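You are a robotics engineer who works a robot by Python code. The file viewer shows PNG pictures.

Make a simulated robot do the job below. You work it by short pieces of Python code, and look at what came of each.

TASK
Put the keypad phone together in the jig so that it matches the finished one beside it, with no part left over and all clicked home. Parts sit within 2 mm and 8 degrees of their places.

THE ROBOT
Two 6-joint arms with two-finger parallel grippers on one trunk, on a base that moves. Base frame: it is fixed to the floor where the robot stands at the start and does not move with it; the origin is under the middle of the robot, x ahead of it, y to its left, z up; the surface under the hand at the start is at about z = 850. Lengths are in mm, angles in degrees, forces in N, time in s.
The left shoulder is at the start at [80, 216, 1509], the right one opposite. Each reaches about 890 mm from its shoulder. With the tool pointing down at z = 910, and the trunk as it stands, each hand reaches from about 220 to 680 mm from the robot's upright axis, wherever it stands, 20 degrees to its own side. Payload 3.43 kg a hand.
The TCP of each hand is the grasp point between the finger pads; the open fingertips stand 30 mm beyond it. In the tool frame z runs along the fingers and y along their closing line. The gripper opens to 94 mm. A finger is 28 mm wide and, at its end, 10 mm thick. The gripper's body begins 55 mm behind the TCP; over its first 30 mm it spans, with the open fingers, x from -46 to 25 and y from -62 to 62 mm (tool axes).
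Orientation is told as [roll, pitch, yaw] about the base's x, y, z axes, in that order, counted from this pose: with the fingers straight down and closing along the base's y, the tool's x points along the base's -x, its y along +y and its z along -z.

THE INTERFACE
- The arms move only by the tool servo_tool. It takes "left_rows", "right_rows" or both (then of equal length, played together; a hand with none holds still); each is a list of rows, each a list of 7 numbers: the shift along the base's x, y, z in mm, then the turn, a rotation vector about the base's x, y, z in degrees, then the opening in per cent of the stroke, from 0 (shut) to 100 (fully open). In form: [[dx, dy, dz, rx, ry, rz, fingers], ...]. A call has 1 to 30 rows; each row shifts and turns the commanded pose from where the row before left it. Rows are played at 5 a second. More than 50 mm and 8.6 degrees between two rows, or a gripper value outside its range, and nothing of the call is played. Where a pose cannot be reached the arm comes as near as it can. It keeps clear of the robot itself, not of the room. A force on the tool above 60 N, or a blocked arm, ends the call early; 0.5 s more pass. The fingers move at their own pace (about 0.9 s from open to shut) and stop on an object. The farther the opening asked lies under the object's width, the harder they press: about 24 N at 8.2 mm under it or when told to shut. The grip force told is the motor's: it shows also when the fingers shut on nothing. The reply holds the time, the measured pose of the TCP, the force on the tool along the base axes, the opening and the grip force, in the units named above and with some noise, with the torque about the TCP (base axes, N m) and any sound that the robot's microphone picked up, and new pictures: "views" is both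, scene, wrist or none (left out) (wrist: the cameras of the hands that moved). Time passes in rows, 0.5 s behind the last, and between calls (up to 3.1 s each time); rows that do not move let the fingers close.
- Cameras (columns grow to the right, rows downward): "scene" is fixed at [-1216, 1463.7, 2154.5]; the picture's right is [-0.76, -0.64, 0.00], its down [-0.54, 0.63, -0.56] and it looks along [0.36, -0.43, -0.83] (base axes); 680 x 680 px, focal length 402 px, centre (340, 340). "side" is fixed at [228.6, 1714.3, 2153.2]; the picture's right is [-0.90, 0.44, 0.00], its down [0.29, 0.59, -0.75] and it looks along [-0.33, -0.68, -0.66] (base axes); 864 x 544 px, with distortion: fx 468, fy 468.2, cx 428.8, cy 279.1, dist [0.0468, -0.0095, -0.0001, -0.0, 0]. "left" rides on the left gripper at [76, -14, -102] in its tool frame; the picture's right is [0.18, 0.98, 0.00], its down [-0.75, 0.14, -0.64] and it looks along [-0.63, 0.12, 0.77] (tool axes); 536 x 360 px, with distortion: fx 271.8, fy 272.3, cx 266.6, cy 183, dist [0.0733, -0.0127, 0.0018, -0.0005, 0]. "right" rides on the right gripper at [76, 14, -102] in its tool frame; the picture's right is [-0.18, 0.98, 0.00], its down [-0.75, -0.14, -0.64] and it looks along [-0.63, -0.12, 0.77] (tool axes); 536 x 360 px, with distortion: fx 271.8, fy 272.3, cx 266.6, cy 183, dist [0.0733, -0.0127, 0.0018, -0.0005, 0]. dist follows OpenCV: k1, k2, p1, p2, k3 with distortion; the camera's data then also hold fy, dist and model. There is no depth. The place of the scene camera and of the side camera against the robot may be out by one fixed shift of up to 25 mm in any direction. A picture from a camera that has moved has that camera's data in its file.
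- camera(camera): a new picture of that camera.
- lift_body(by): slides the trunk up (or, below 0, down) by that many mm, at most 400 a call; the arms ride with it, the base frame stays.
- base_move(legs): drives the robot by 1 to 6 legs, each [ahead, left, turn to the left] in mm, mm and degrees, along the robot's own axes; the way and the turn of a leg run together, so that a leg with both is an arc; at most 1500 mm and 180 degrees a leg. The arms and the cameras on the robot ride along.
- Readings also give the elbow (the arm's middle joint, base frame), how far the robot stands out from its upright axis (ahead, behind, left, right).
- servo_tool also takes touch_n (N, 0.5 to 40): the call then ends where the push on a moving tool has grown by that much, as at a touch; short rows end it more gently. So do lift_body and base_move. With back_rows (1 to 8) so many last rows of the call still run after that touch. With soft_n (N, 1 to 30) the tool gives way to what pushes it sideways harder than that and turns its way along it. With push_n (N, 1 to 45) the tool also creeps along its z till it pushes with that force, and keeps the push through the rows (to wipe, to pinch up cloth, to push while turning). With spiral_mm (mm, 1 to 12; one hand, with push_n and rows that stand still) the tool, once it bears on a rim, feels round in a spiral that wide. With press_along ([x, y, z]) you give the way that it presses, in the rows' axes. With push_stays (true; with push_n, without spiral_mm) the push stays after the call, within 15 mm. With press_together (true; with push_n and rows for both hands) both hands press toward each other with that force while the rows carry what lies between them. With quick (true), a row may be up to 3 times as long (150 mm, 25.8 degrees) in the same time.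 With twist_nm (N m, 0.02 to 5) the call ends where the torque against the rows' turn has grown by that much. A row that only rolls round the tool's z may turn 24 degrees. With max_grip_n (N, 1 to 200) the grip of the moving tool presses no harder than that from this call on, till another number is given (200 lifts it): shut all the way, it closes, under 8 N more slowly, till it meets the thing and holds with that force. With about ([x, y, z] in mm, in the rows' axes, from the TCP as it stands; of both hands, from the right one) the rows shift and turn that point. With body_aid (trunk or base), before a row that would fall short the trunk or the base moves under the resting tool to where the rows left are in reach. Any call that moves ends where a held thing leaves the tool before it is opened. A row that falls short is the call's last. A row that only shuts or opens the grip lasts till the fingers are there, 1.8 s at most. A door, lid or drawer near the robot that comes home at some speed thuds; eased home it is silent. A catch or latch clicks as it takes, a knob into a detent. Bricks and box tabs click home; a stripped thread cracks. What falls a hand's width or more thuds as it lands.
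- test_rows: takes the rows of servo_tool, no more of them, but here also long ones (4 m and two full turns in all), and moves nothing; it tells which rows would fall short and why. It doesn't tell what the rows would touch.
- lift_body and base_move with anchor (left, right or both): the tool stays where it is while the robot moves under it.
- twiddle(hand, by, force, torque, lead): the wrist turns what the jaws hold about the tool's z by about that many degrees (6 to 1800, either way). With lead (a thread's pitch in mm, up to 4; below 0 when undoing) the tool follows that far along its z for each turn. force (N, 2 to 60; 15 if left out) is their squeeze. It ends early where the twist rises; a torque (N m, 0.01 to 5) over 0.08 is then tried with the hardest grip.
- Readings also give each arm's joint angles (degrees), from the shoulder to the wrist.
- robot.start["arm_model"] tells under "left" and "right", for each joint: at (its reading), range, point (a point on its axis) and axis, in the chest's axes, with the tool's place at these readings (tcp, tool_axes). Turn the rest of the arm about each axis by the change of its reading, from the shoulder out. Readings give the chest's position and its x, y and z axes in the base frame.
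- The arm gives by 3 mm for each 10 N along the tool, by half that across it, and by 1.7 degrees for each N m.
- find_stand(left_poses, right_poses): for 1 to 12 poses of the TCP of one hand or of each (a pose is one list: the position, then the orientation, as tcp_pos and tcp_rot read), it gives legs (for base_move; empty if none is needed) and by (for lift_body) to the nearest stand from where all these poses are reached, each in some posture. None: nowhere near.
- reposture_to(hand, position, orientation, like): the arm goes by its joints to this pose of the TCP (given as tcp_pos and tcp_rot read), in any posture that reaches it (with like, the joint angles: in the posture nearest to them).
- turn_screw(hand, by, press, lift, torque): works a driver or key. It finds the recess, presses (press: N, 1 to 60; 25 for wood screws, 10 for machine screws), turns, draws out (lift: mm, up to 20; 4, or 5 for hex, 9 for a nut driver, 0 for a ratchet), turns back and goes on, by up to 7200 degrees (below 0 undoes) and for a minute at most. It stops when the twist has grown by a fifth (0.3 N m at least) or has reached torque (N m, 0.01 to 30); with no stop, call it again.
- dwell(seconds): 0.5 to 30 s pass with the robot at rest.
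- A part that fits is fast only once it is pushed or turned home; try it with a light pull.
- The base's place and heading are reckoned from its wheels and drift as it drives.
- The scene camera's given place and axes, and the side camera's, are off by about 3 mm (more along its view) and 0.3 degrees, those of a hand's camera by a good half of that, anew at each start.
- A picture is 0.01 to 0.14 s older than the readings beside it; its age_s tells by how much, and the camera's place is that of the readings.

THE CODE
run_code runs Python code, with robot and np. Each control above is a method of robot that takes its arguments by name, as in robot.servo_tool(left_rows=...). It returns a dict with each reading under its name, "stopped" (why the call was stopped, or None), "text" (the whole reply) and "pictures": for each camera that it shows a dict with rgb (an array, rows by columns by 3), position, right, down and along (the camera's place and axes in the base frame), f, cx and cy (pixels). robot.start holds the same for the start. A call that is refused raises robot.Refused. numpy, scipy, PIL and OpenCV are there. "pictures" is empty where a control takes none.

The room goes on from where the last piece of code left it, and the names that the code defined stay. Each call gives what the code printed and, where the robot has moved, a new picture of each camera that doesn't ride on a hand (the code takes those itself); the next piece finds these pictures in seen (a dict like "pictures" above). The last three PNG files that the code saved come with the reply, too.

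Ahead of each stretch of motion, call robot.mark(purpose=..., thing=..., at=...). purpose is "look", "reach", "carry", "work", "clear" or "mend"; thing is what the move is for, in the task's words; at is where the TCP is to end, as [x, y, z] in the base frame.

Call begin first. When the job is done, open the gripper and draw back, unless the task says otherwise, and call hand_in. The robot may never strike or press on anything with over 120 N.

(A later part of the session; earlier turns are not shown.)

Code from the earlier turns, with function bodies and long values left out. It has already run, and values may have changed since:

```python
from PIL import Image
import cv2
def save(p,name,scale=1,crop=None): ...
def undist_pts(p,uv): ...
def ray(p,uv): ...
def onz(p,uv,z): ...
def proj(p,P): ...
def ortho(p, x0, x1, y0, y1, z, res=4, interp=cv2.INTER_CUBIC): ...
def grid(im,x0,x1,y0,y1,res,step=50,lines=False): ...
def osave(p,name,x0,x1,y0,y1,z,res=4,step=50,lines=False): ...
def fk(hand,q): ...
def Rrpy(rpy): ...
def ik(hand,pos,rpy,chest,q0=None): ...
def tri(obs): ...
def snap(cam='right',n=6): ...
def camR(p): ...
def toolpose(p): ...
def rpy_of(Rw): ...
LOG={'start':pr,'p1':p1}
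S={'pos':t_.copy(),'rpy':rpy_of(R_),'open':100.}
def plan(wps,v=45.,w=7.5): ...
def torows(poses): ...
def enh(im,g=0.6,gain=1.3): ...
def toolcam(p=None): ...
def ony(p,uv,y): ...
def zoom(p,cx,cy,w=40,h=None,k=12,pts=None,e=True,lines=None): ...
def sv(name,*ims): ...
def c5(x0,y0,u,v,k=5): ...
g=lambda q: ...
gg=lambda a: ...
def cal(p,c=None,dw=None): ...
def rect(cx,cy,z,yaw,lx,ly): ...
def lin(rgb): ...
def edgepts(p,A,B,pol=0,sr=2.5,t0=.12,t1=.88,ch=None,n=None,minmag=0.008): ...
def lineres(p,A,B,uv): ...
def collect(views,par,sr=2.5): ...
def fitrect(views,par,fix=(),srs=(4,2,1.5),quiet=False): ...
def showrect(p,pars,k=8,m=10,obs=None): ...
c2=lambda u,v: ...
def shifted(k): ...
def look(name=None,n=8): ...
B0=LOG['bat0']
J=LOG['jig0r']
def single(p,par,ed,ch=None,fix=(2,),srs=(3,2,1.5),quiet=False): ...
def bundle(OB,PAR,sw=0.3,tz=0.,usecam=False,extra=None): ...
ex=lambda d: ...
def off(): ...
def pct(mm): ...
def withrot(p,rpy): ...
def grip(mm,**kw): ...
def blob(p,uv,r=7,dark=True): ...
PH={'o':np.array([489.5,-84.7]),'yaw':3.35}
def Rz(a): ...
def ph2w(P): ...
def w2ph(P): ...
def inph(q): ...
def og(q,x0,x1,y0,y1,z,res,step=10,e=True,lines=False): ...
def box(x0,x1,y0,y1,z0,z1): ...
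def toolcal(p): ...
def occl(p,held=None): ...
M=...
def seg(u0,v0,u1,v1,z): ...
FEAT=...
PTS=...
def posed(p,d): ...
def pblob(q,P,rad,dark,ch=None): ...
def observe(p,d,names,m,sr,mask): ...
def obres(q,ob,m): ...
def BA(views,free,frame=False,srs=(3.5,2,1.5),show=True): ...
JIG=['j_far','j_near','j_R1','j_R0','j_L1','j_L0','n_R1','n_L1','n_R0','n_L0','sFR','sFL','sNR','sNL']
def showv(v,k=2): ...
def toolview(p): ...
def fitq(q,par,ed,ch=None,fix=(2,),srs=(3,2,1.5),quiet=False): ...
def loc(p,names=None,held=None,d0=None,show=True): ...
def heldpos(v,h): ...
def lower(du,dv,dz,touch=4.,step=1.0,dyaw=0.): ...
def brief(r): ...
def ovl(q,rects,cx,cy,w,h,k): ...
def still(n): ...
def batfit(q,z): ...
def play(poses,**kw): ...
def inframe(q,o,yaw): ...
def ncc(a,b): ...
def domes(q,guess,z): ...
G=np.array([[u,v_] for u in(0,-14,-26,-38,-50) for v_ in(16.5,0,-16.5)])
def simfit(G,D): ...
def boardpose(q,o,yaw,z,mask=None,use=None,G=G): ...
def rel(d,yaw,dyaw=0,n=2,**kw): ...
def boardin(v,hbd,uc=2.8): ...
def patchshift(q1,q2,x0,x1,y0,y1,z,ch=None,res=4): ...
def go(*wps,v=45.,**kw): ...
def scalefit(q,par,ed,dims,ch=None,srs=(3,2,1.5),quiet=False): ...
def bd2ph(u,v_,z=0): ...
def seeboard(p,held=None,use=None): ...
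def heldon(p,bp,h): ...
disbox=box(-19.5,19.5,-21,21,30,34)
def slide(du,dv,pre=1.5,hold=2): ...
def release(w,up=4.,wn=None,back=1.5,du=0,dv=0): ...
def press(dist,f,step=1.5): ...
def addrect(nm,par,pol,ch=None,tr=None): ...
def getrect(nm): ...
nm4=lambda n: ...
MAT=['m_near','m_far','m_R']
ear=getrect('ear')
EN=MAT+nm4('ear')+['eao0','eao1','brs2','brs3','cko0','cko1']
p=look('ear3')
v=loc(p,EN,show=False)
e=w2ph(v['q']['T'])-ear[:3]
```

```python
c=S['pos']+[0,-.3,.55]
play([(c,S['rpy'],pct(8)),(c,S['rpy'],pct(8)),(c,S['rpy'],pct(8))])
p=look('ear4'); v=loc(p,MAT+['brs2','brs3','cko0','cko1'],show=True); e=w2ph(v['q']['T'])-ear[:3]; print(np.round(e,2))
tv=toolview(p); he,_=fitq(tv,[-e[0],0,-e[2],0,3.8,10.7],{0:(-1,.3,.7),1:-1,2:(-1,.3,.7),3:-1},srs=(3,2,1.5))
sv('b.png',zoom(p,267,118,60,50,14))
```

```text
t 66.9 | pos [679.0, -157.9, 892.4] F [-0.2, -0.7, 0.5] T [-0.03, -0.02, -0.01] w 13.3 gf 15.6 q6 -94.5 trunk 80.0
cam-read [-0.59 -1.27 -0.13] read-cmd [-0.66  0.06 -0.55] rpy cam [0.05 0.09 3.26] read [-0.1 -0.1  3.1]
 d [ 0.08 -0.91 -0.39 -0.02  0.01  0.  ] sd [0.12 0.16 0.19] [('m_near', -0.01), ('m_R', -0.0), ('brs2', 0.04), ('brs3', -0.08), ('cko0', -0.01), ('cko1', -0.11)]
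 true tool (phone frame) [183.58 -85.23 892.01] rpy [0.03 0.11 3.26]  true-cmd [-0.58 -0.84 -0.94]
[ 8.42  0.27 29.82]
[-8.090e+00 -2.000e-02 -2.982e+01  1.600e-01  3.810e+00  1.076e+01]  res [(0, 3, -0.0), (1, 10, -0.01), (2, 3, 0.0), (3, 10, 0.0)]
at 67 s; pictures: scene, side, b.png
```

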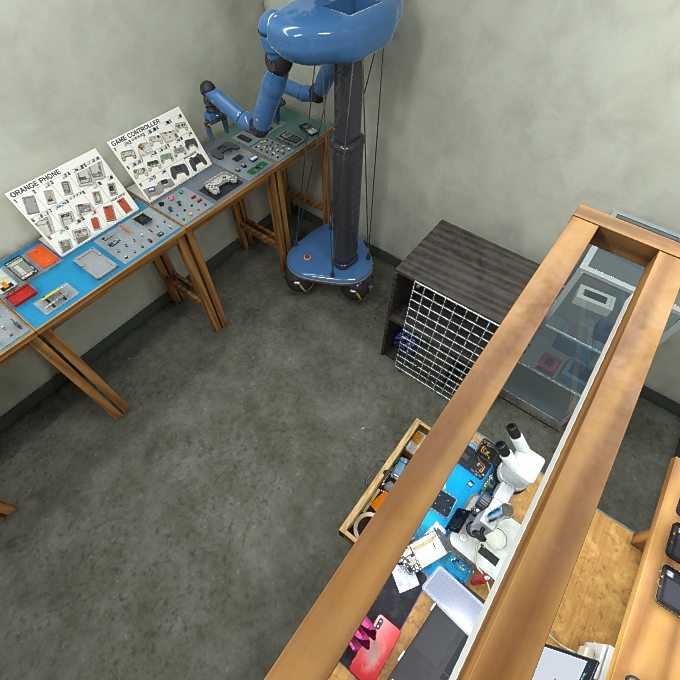

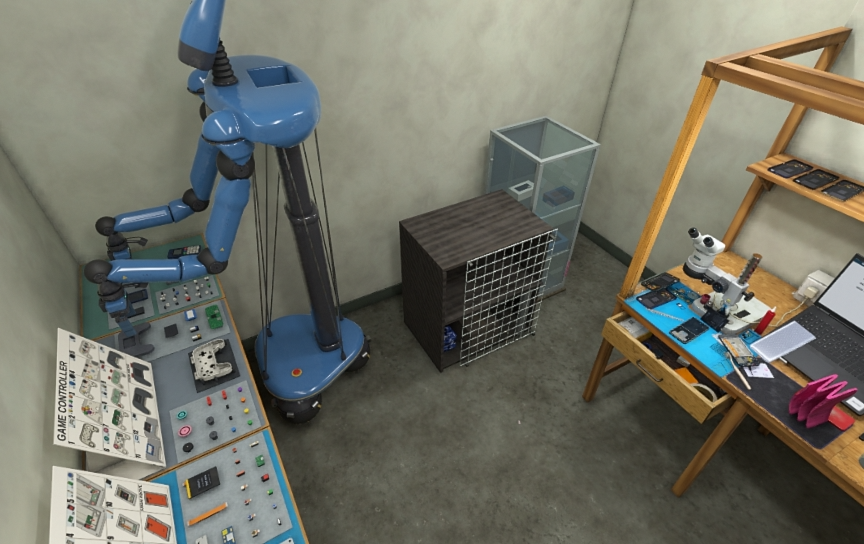

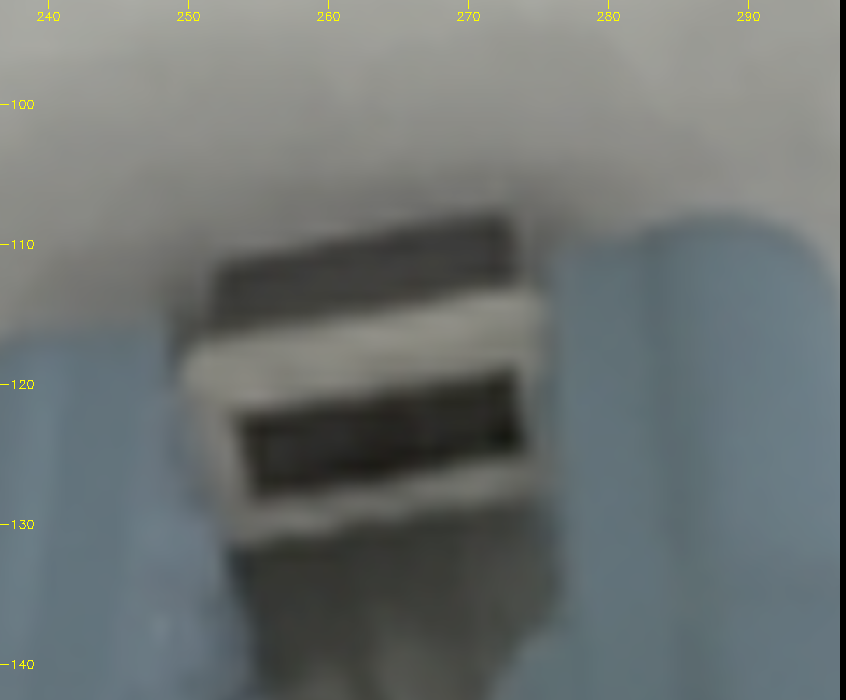

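```python
M.update(bx=-2.75,by=-.47,ba=-.23,bz=865.5)
def bdm(m,u,v_,dz=0): return np.array([m['bx'],m['by'],m['bz']+dz])+Rz(m['ba'])@[u,v_,0]
for i in range(15): PTS['d%d'%i]=(lambda m,i=i:bdm(m,*G[i]),2.6,False)
_pb=pblob
def pblob(q,P,rad,dark,ch=None): return _pb(q,P,rad,dark,ch if (ch is not None or dark) else [0,0,1])
DOM=['d%d'%i for i in range(15)]
BV=[dict(p=LOG['brd9'],names=JIG+DOM),dict(p=LOG['brd10'],names=JIG+DOM),dict(p=LOG['dis3'],names=JIG+DOM,held=disbox),dict(p=LOG['dis5'],names=JIG+DOM,held=disbox),dict(p=LOG['dis7'],names=JIG+DOM)]
BA(BV,['bx','by','ba','bz'],show=False); print({k:round(M[k],2) for k in['bx','by','ba','bz']},[np.round(v['d'],2) for v in BV])
BO=np.array([M['bx'],M['by']]); BY=M['ba']
dsp,_=fitq(inph(posed(BV[4]['p'],BV[4]['d'])),[27.5,-.8,M['bz']+2.85,-.2,33.95,37.95],{0:(-1,.02,.1),2:(-1,.9,.98),3:(-1,.1,.9)},fix=(2,4,5))
robot.mark(purpose='carry',thing='earpiece',at=list(map(float,np.round(ph2w(bd2ph(65.2,0,898.5)),1))))
T=ph2w(bd2ph(57.05-he[0],0,903.5))+[0,.7,.3]; o=S['open']; c=S['pos']; yw_=PH['yaw']+BY
go((c+[-2,1,11],S['rpy'],o),(c+[-20,12,21],S['rpy'],o),(T+[16,-10,10],[0,0,yw_],o),(T,[0,0,yw_],o),v=40)
p=look('ear5'); save(p,'r.png',2)
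```

```text
{'bx': -2.99, 'by': -0.27, 'ba': -0.11, 'bz': 865.62} [array([-1.13, -0.98, -0.05,  0.02, -0.06, -0.05]), array([-0.46,  0.43, -0.52, -0.04, -0.14,  0.03]), array([ 0.08, -0.71, -1.76, -0.03, -0.02, -0.09]), array([ 0.22, -0.33,  0.28, -0.02, -0.07, -0.  ]), array([-0.63, -0.53, -0.52,  1.  , -0.04,  0.07])]
[ 2.7190e+01 -3.5000e-01  8.6847e+02 -4.9000e-01  3.3950e+01  3.7950e+01]  res [(0, 3, 0.04), (2, 3, 0.03), (3, 39, 0.0)]
t 68.6 | pos [549.9, -80.1, 902.5] F [-0.9, -0.1, 0.5] T [0.02, 0.0, 0.01] w 13.3 gf 15.5 q6 -103.3 trunk 80.0
cam-read [ 0.02  0.52 -0.52] read-cmd [-3.01  0.42 -1.3 ] rpy cam [ 0.05 -0.14  3.25] read [-0.1 -0.1  3.1]
at 69 s; pictures: scene, side, r.png
```

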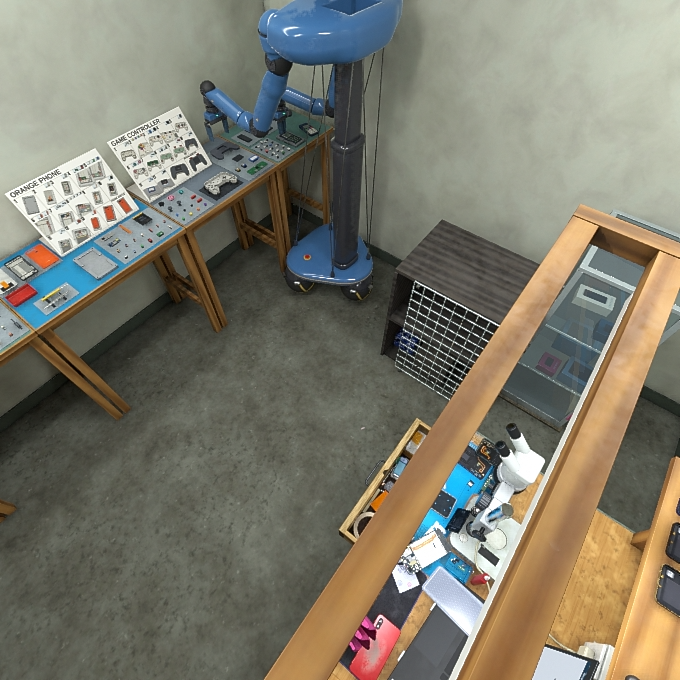

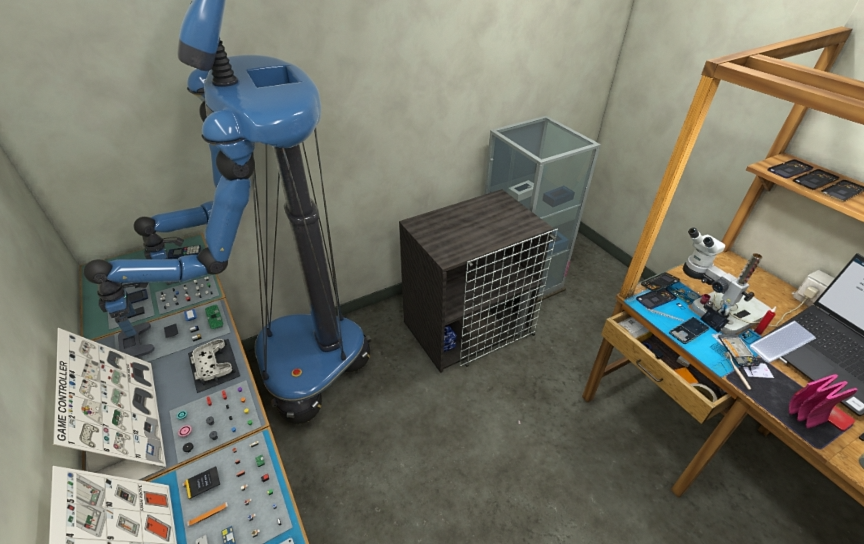

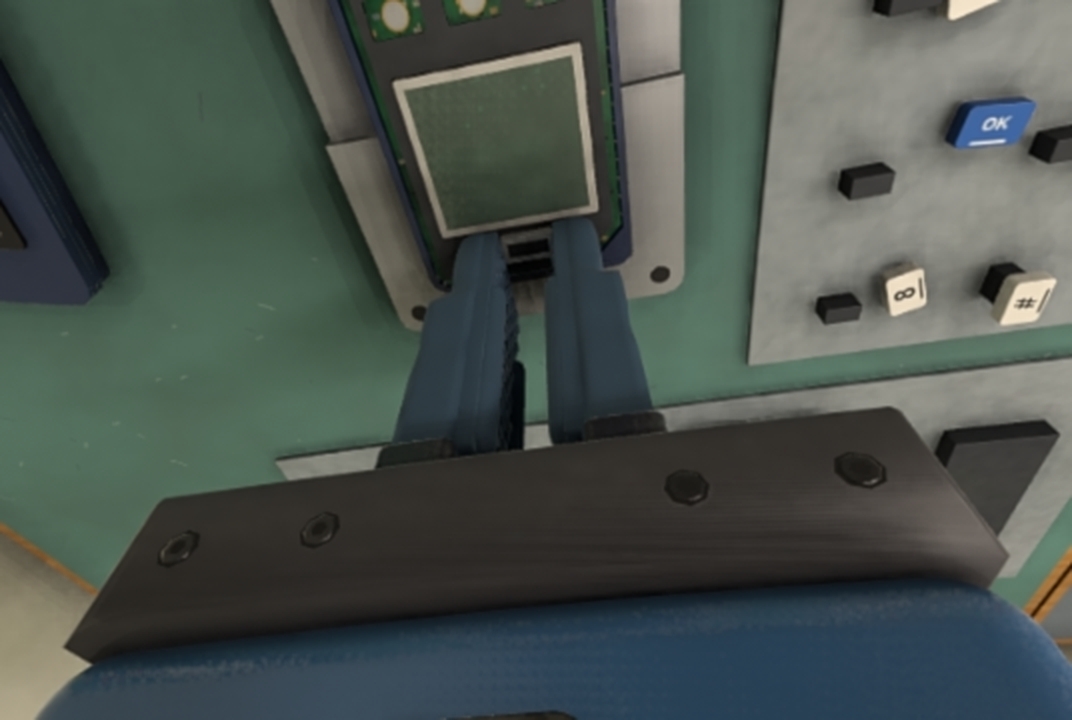

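```python
def occl(p,held=None):
    m=np.zeros((360,536),np.uint8); q=toolcal(p); h=p['open']/2
    cv2.fillPoly(m,[np.array([[0,360],[30,320],[78,246],[447,199],[507,276],[536,330],[536,360]])],1)
    bs=[]
    for sg in(-1,1):
        bs+=[box(-14.5,15,sg*h,sg*(h+10.5),5,30.2),box(-14.5,15,sg*(h-1),sg*(h+16),-40,8),box(-18,18,sg*(h-1),sg*(h+20),-55,-42)]
    if held is not None: bs.append(held)
    for b in bs: cv2.fillConvexPoly(m,cv2.convexHull(np.round(proj(q,b)).astype(np.int32)),1)
    return cv2.dilate(m,np.ones((5,5),np.uint8))>0
E5=LOG['ear5']; earbox=box(3,13,-7,7,29,33.5)
kd2=addrect('ds',[27.3,-.5,868.45,-.1,33.95,37.95],-1)
BV=[dict(p=LOG['brd9'],names=JIG+DOM),dict(p=LOG['brd10'],names=JIG+DOM),dict(p=LOG['dis3'],names=JIG+DOM,held=disbox),dict(p=LOG['dis5'],names=JIG+DOM,held=disbox),dict(p=LOG['dis7'],names=JIG+DOM+['ds3']),dict(p=E5,names=JIG+nm4('ds'),held=earbox)]
BA(BV,['bx','by','ba','bz']+kd2[:4],srs=(3,2,1.5))
Image.fromarray(np.vstack([showv(v) for v in BV[4:]])).save('a.png')
```

```text
{'bx': (-2.98, 0.05), 'by': (-0.28, 0.04), 'ba': (-0.1, 0.05), 'bz': (865.58, 0.12), 'ds_x': (27.0, 0.15), 'ds_y': (0.06, 0.11), 'ds_z': (868.66, 0.37), 'ds_a': (-0.3, 0.3)} [490.84 -84.45] 3.35
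 d [-1.17 -1.    0.02  0.04 -0.12 -0.04] sd [0.1  0.09 0.14] [('j_R0', -0.02), ('j_L1', 0.03), ('j_L0', 0.2), ('n_L1', 0.1), ('n_R0', 0.23), ('n_L0', -0.36), ('d1', [0.17, -0.07]), ('d3', [-0.1, 0.22]), ('d4', [0.14, 0.32]), ('d5', [0.31, 0.85]), ('d6', [-0.19, -0.05]), ('d7', [-0.0, -0.07]), ('d8', [0.01, 0.0]), ('d9', [-0.03, -0.01]), ('d10', [0.17, 0.04]), ('d11', [0.05, -0.13]), ('d12', [-0.25, -0.06]), ('d13', [-0.05, -0.15]), ('d14', [0.03, -0.13])]
 d [-0.48  0.39 -0.55 -0.04 -0.19 -0.  ] sd [0.1  0.08 0.15] [('j_R0', -0.12), ('j_L1', 0.17), ('j_L0', 0.23), ('n_L1', 0.48), ('n_R0', -0.17), ('n_L0', -0.75), ('d1', [0.13, -0.1]), ('d3', [-0.11, -0.07]), ('d4', [0.06, 0.06]), ('d5', [0.22, 0.39]), ('d6', [-0.23, 0.05]), ('d7', [0.03, 0.04]), ('d8', [0.13, 0.06]), ('d9', [-0.08, -0.13]), ('d10', [0.16, 0.08]), ('d11', [0.12, -0.18]), ('d12', [-0.12, -0.09]), ('d13', [-0.03, -0.17]), ('d14', [0.04, -0.16])]
 d [ 0.08 -0.7  -1.84 -0.06 -0.03 -0.08] sd [0.08 0.1  0.14] [('j_far', -0.03), ('j_R0', -0.09), ('j_L1', 0.1), ('j_L0', 0.24), ('n_L1', -0.17), ('n_R0', 0.34), ('n_L0', -0.12), ('d0', [-0.07, 0.05]), ('d1', [0.13, 0.07]), ('d2', [0.09, 0.12]), ('d3', [-0.13, 0.01]), ('d4', [0.02, -0.02]), ('d5', [0.12, 0.06]), ('d7', [-0.01, -0.07]), ('d8', [0.03, -0.11])]
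 d [ 0.22 -0.34  0.24 -0.04 -0.09 -0.01] sd [0.07 0.09 0.13] [('j_far', -0.09), ('j_R0', -0.1), ('j_L1', 0.2), ('j_L0', 0.05), ('n_L1', -0.05), ('n_R0', 0.31), ('n_L0', -0.07), ('d0', [-0.01, 0.04]), ('d1', [0.07, 0.06]), ('d2', [0.06, 0.19]), ('d3', [-0.04, -0.03]), ('d4', [0.08, -0.05]), ('d5', [0.15, -0.01]), ('d6', [-0.29, -0.03]), ('d7', [0.02, -0.02]), ('d8', [0.04, -0.07])]
 d [-0.59 -0.43 -0.68  1.    0.02  0.22] sd [0.07 0.14 0.15] [('j_far', -0.18), ('j_R1', 0.22), ('j_R0', 0.68), ('j_L1', -0.35), ('j_L0', -0.79), ('n_R1', 0.02), ('n_L1', -0.28), ('n_R0', 0.36), ('n_L0', -0.38), ('sFL', [0.24, -0.37]), ('d0', [-0.32, 0.24]), ('d1', [-0.15, 0.21]), ('d2', [-0.2, 0.17]), ('d3', [-0.21, 0.13]), ('d4', [-0.05, 0.05]), ('d5', [-0.06, -0.01]), ('d7', [0.13, -0.08]), ('d8', [-0.05, -0.21]), ('ds3', -0.09)]
 d [-0.2   0.55 -0.49  0.01 -0.01  0.07] sd [0.11 0.11 0.17] [('j_far', -0.09), ('j_R1', 0.05), ('j_L1', 0.12), ('n_R1', -0.03), ('n_L1', -0.08), ('sFL', [0.06, -0.02]), ('ds0', 0.01), ('ds1', -0.09), ('ds2', -0.01), ('ds3', 0.0)]
at 69 s; pictures: a.png
```

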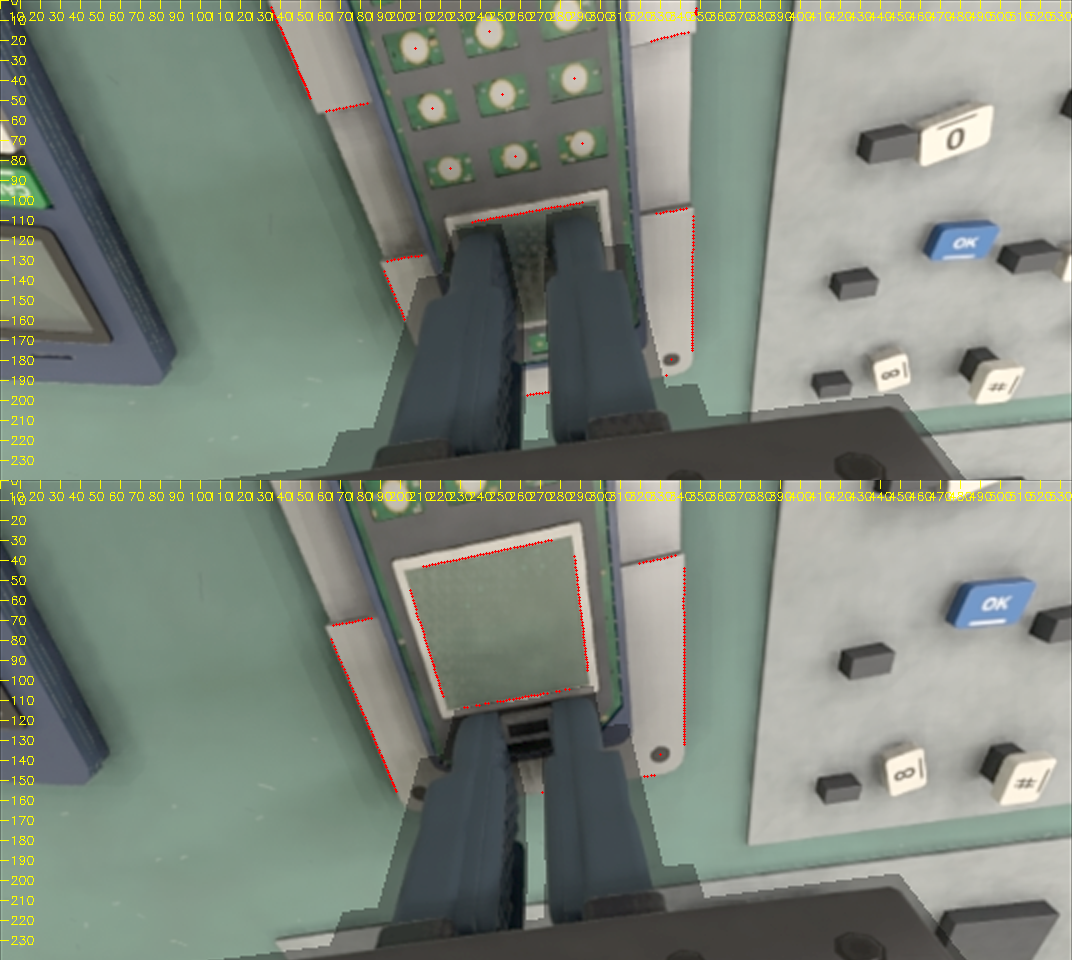

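```python
def pblob(q,P,rad,dark,ch=None):
    uv=_pb(q,P,rad,dark,ch if (ch is not None or dark) else [0,0,1])
    if uv is None or (dark and np.linalg.norm(onz(q,[uv],P[2])[0]-P)>2.2): return None
    return uv
BV[4]['d']=np.zeros(6)
BA(BV,['bx','by','ba','bz']+kd2[:4],srs=(3,2,1.5),show=False); print({k:round(M[k],2) for k in['bx','by','ba','bz']+kd2[:4]},[np.round(v['d'],2) for v in BV])
BO=np.array([M['bx'],M['by']]); BY=M['ba']
def ph2bd(P): return (np.asarray(P[:3])-[M['bx'],M['by'],M['bz']])@Rz(M['ba'])
def earpos(p):
    v=loc(p,JIG+nm4('ds'),earbox,show=False)
    h,_=fitq(toolview(p),he,{0:(-1,.3,.7),1:-1,2:(-1,.3,.7),3:-1},srs=(2,1.5),quiet=True)
    e=ph2bd(heldpos(v,he)); print('in hand',np.round(h,2),'on board',np.round(e,2)); return e
e=earpos(E5)
```

```text
{'bx': -2.98, 'by': -0.28, 'ba': -0.1, 'bz': 865.58, 'ds_x': 27.0, 'ds_y': 0.06, 'ds_z': 868.66, 'ds_a': -0.3} [array([-1.17, -1.  ,  0.02,  0.04, -0.12, -0.04]), array([-0.48,  0.39, -0.55, -0.04, -0.19, -0.  ]), array([ 0.08, -0.7 , -1.84, -0.06, -0.03, -0.08]), array([ 0.22, -0.34,  0.24, -0.04, -0.09, -0.01]), array([-0.59, -0.43, -0.68,  1.  ,  0.02,  0.22]), array([-0.2 ,  0.55, -0.49,  0.01, -0.01,  0.07])]
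 true tool (phone frame) [ 59.04   1.45 902.01] rpy [ 0.06 -0.16  3.31]  true-cmd [-3.21  0.97 -1.79]
in hand [-8.070e+00 -1.000e-02 -2.982e+01 -1.200e-01  3.810e+00  1.081e+01] on board [54.02  1.84  6.59]
at 69 s; pictures: none, as the robot has not moved
```

```python
p7=LOG['dis7']
for nms in [DOM,[n for n in JIG if n[0]!='s'],JIG]:
    v=loc(p7,nms)
print(rpy_of(p7['R']),p7['readrot'])
sv('a.png',og(inph(cal(p7)),-40,85,-50,50,862,7))
```

```text
d [-0.6  -0.1  -0.6   0.03 -0.04 -0.1 ] sd [0.09 0.09 0.23] [('d0', [-0.12, 0.14]), ('d1', [0.03, 0.11]), ('d2', [0.1, 0.06]), ('d3', [-0.17, -0.0]), ('d4', [-0.02, -0.02]), ('d5', [0.12, -0.03]), ('d7', [0.01, -0.1]), ('d8', [0.02, -0.13])]
 true tool (phone frame) [ 27.22  -1.34 900.3 ] rpy [ 0.01 -0.06  3.28]  true-cmd [-1.25 -0.84 -0.6 ]
 d [-0.69  0.63 -0.63  0.06 -0.03 -0.08] sd [0.1  0.12 0.16] [('j_far', -0.09), ('j_R1', 0.04), ('j_R0', -0.01), ('j_L1', -0.12), ('j_L0', 0.19), ('n_R1', -0.09), ('n_L1', -0.07), ('n_R0', 0.19), ('n_L0', -0.29)]
 true tool (phone frame) [ 2.7180e+01 -6.1000e-01  9.0027e+02] rpy [ 0.05 -0.05  3.3 ]  true-cmd [-1.33 -0.12 -0.63]
 d [-0.71  0.63 -0.59  0.07 -0.04 -0.07] sd [0.1  0.11 0.14] [('j_far', -0.06), ('j_R1', 0.03), ('j_R0', -0.01), ('j_L1', -0.07), ('j_L0', 0.22), ('n_R1', -0.1), ('n_L1', -0.08), ('n_R0', 0.19), ('n_L0', -0.31), ('sFL', [0.05, 0.02])]
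 true tool (phone frame) [ 2.7160e+01 -6.0000e-01  9.0031e+02] rpy [ 0.06 -0.06  3.31]  true-cmd [-1.35 -0.11 -0.59]
[-0.01122378 -0.01842549  3.38235285] [-0.1 -0.1  3.1]
at 69 s; pictures: a.png
```

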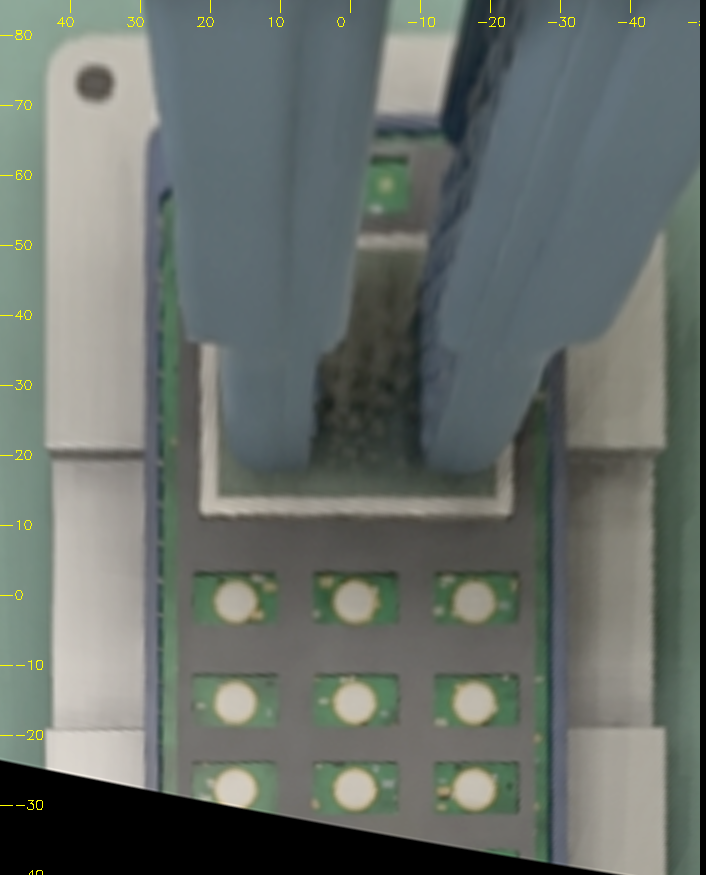

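```python
M.update(dx=30.1,dy=-.4,dz=2.9,da=0.,lv=24.4,lz=1.45)
def dsb(m,e):
    C=rect(m['dx'],m['dy'],m['dz'],m['da'],33.95,37.95); A,B=C[e],C[(e+1)%4]; A,B=A+(B-A)*.05,A+(B-A)*.95
    return np.array([bdm(m,*A),bdm(m,*B)])
for e_ in range(4): FEAT['db%d'%e_]=(lambda m,e=e_:dsb(m,e),-1,None)
FEAT['l_R']=(lambda m:np.array([bdm(m,-54,-m['lv'],m['lz']),bdm(m,55,-m['lv'],m['lz'])]),-1,[-1,2,-1])
FEAT['l_L']=(lambda m:np.array([bdm(m,50,m['lv'],m['lz']),bdm(m,-54,m['lv'],m['lz'])]),-1,[-1,2,-1])
M['by']+=.7
BRD=DOM+nm4('db')+['l_R','l_L']
BV2=[dict(p=p7,names=JIG+DOM+['db0','db2','db3','l_R','l_L']),dict(p=E5,names=JIG+BRD,held=earbox)]
BA(BV2,['bx','by','ba','dx','dy','dz','da','lv'],srs=(2.5,1.5,1.5))
def locb(p,names,held=None,show=False,srs=(3,2,1.5)):
    v=dict(p=p,names=names,held=held); BA([v],['bx','by','ba'],srs=srs,show=show); v['q']=posed(p,v['d'])
    print(' board',np.round([M['bx'],M['by'],M['ba']],2),'tool on board',np.round(ph2bd(w2ph(v['q']['T'])),2),'rpy',np.round(rpy_of(v['q']['TR'])-[0,0,PH['yaw']+M['ba']],2),' true-cmd',np.round(v['q']['T']-p['cmd'],2))
    return v
def earpos(p):
    v=locb(p,JIG+BRD,earbox)
    h,_=fitq(toolview(p),he,{0:(-1,.3,.7),1:-1,2:(-1,.3,.7),3:-1},srs=(2,1.5),quiet=True)
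    e=ph2bd(heldpos(v,he)); print('in hand',np.round(h,2),'on board',np.round(e,2)); return e
e=earpos(E5)
```

```text
{'bx': (-3.07, 0.07), 'by': (0.35, 0.06), 'ba': (-0.09, 0.08), 'dx': (30.05, 0.15), 'dy': (-0.08, 0.08), 'dz': (3.07, 0.34), 'da': (-0.26, 0.25), 'lv': (24.54, 0.05)} [490.84 -84.45] 3.35
 d [-0.74  0.47 -0.61  0.19 -0.07 -0.04] sd [0.09 0.12 0.11] [('j_far', -0.07), ('j_R1', 0.09), ('j_R0', 0.07), ('j_L1', -0.15), ('j_L0', 0.04), ('n_R1', -0.04), ('n_L1', -0.07), ('n_R0', 0.14), ('n_L0', -0.36), ('sFL', [0.13, -0.04]), ('d0', [-0.15, 0.14]), ('d1', [0.0, 0.12]), ('d2', [0.04, 0.08]), ('d3', [-0.18, 0.02]), ('d4', [-0.03, -0.01]), ('d5', [0.08, -0.03]), ('d7', [0.02, -0.1]), ('d8', [-0.01, -0.14]), ('db2', 0.06), ('db3', -0.05), ('l_R', 0.0), ('l_L', -0.01)]
 d [-0.21  0.69 -0.55 -0.07 -0.03 -0.02] sd [0.11 0.1  0.16] [('j_far', -0.1), ('j_R1', -0.08), ('j_L1', 0.24), ('n_R1', 0.03), ('n_L1', -0.14), ('sFL', [-0.01, -0.01]), ('db0', 0.03), ('db1', -0.09), ('db2', -0.05), ('db3', -0.02), ('l_R', 0.13), ('l_L', -0.16)]
 board [-3.09  0.12 -0.01] tool on board [62.1   1.33 36.44] rpy [ 0.07 -0.17 -0.03]  true-cmd [-3.25  0.96 -1.79]
in hand [-8.070e+00 -1.000e-02 -2.982e+01 -1.200e-01  3.810e+00  1.081e+01] on board [54.1   1.35  6.59]
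at 69 s; pictures: none, as the robot has not moved
```

```python
rel([57.05-e[0],-e[1],-1.2],PH['yaw'],n=2)
p=look('ear6'); e=earpos(p)
```

```text
t 69.2 | pos [554.1, -81.7, 900.2] F [-0.1, 0.1, 0.6] T [-0.01, -0.03, 0.0] w 13.3 gf 15.5 q6 -102.9 trunk 80.0
cam-read [0.14 0.38 1.14] read-cmd [-1.83 -0.01 -2.4 ] rpy cam [ 0.01 -0.03  3.28] read [0. 0. 3.]
 board [-3.11  0.12  0.02] tool on board [66.58 -1.5  34.44] rpy [ 0.04 -0.08 -0.09]  true-cmd [-1.65 -0.4  -2.58]
in hand [-8.070e+00 -1.000e-02 -2.982e+01 -7.000e-02  3.830e+00  1.079e+01] on board [58.53 -1.49  4.61]
at 69 s; pictures: scene, side
```

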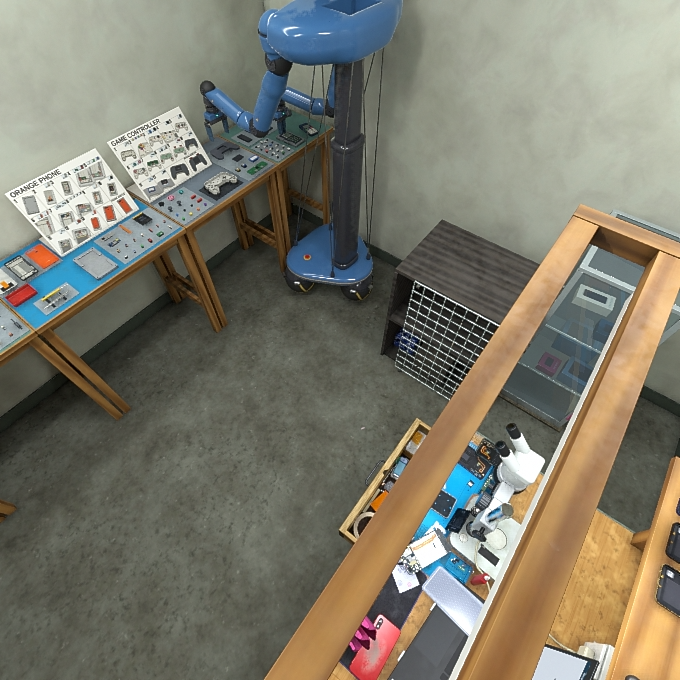

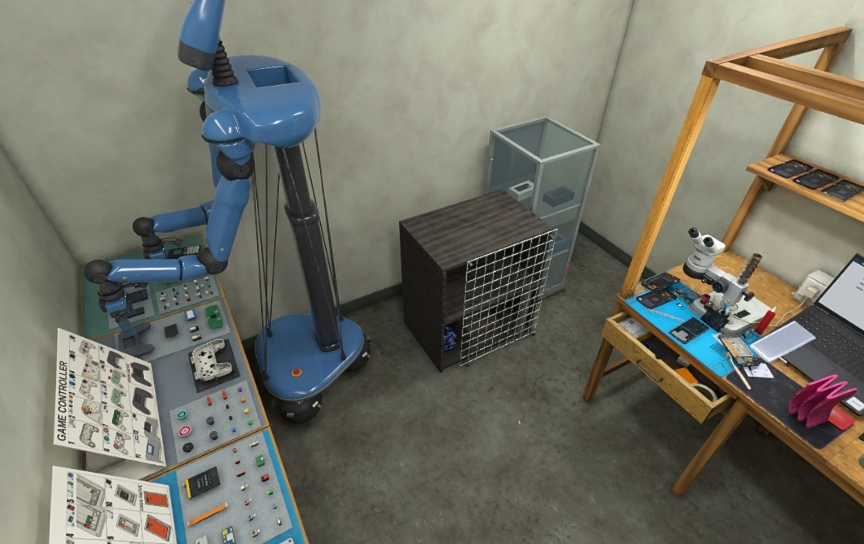

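```python
rel([-1.0,1.1,.3],PH['yaw'],n=1)
p=look('ear7'); e=earpos(p)
r=play(still(2),push_n=9,spiral_mm=2.)
p=look('ear8'); e=earpos(p)
sv('b.png',zoom(p,267,118,80,60,12))
```

```text
t 69.9 | pos [553.7, -81.5, 901.1] F [0.4, 0.1, 0.7] T [-0.01, -0.02, 0.01] w 13.3 gf 15.2 q6 -103.1 trunk 80.0
cam-read [-0.    0.62  1.23] read-cmd [-1.17 -0.85 -1.8 ] rpy cam [ 0.05 -0.11  3.47] read [-0.1 -0.1  3.1]
 board [-3.08  0.05  0.06] tool on board [65.18 -0.69 35.79] rpy [ 0.11 -0.15 -0.03]  true-cmd [-2.   -0.74 -1.53]
in hand [-8.070e+00 -1.000e-02 -2.982e+01 -1.900e-01  3.810e+00  1.078e+01] on board [57.17 -0.66  5.95]
t 72.0 | pos [554.0, -80.6, 899.2] F [-0.5, 1.1, 1.1] T [0.02, 0.03, -0.02] w 13.2 gf 15.9 q6 -102.8 trunk 80.0
   >> the right tool went since the first touch: [0.3, 0.6, 0.2] | stopped in row 2 (right hand): it sank and bears again, or is held from two sides; the commanded pose is now the measured one
cam-read [-1.06  0.81 -0.19] read-cmd [0. 0. 0.] rpy cam [-0.02  0.15  3.42] read [0.  0.2 3.2]
 board [-2.85  0.07  0.13] tool on board [65.88  0.15 33.13] rpy [ 0.03  0.1  -0.08]  true-cmd [-0.26  0.2  -0.5 ]
in hand [-8.070e+00 -1.000e-02 -2.982e+01 -1.100e-01  3.810e+00  1.081e+01] on board [57.74  0.15  3.32]
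at 72 s; pictures: scene, side, b.png
```

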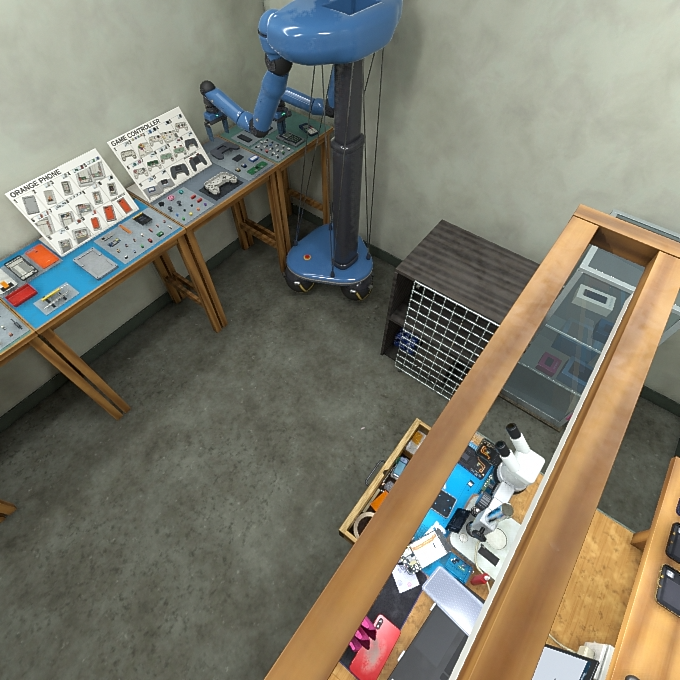

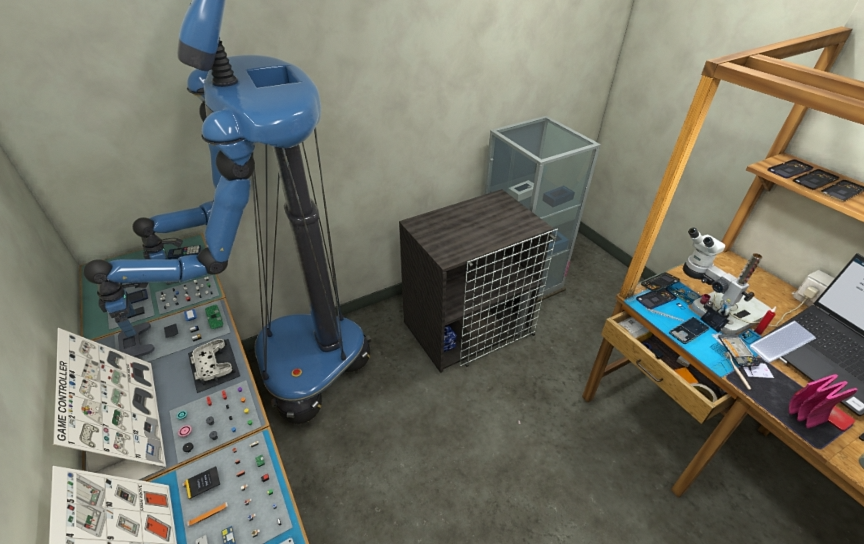

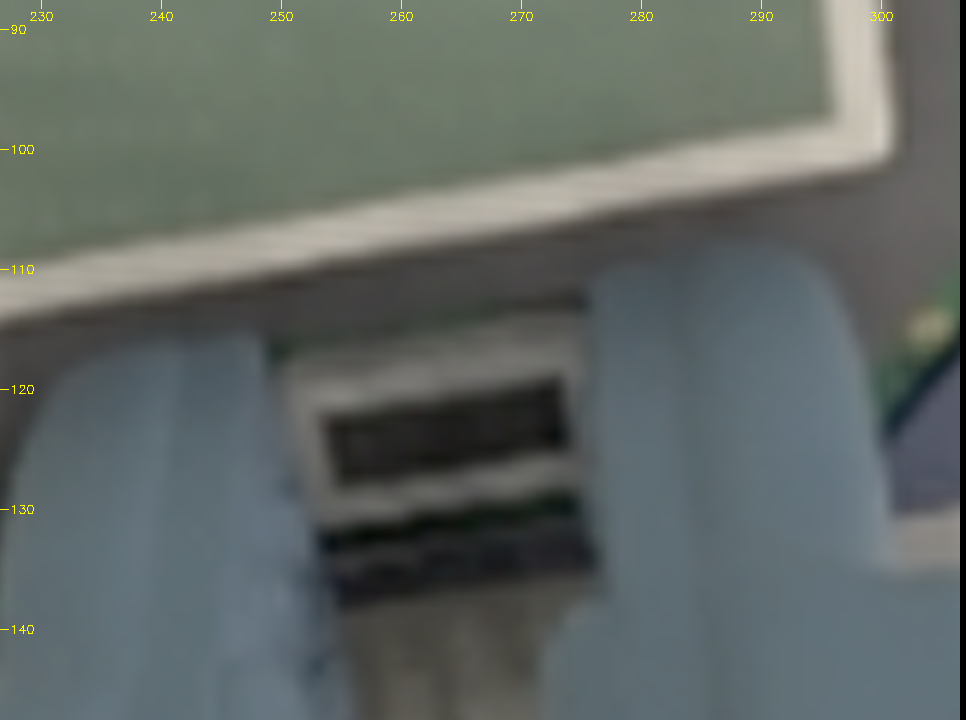

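```python
robot.mark(purpose='clear',thing='earpiece',at=[554,-81,904])
release(18,4.5,1.5,back=.3,du=-.5)
p=look('ear9'); v=locb(p,JIG+BRD); sv('b.png',zoom(p,267,118,80,60,12))
robot.mark(purpose='work',thing='earpiece',at=[554,-81,900.3])
press(12,13)
p=look('ear10'); v=locb(p,JIG+BRD)
```

```text
t 74.2 | pos [554.3, -79.7, 903.0] F [-0.1, 0.3, -0.4] T [-0.01, -0.02, 0.0] w 0.0 gf 18.1 q6 -103.5 trunk 80.0
cam-read [ 0.5  -0.15  1.95] read-cmd [ 0.8   0.93 -1.  ] rpy cam [-0.08  0.05  3.29] read [-0.1  0.1  3.2]
 board [-2.74 -0.12 -0.11] tool on board [66.16  0.71 37.91] rpy [-0.07 -0.02  0.09]  true-cmd [ 0.62  0.34 -0.51]
t 76.1 | pos [553.5, -79.5, 900.3] F [-1.2, -0.6, 1.9] T [0.01, -0.02, -0.02] w 0.0 gf 18.0 q6 -103.0 trunk 80.0
   >> heard: snap | stopped in row 7 (right hand): the force on the tool changed by as much as was asked; the commanded pose now lies on the row's line, as far along as the tool got
cam-read [-1.35 -0.58  0.06] read-cmd [-0.    1.13  0.  ] rpy cam [-0.11  0.08  3.33] read [-0.1  0.2  3.2]
 board [-2.57  0.34  0.17] tool on board [65.27  0.09 34.33] rpy [-0.09  0.02 -0.18]  true-cmd [-0.11  0.47 -0.4 ]
at 79 s; pictures: scene, side, b.png
```

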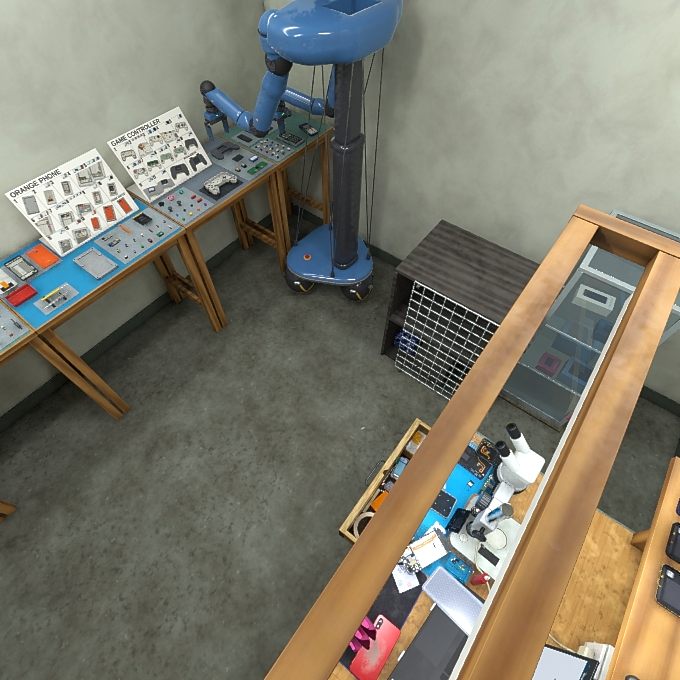

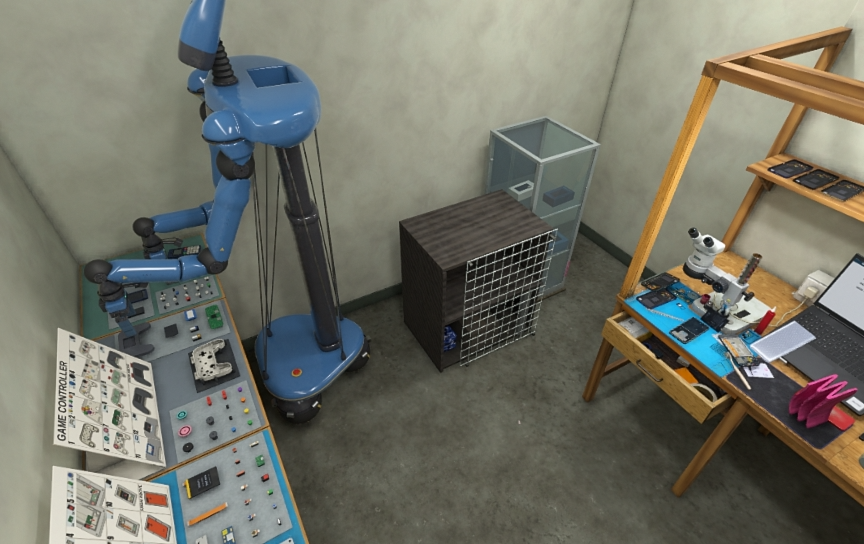

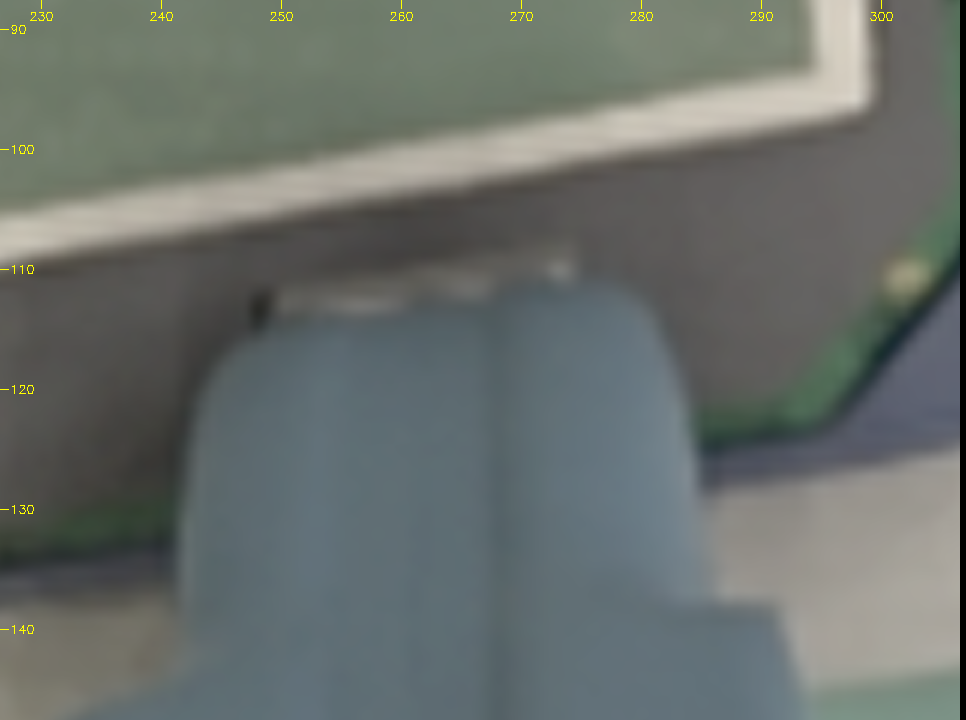

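```python
qd3=posed(LOG['dis3'],BV[2]['d']); qe5=posed(E5,BV2[1]['d']); qb9=posed(LOG['brd9'],BV[0]['d']); qd7=posed(p7,BV2[0]['d'])
sv('a.png',zoom(J,460,100,150,200,5),)
sv('b.png',zoom(LOG['brd9'],460,110,150,220,5),zoom(LOG['dis3'],470,120,130,180,3))
sv('c.png',zoom(E5,470,90,130,180,6),zoom(B0,500,220,70,120,5))
```

```text
at 79 s; pictures: a.png, b.png, c.png
```

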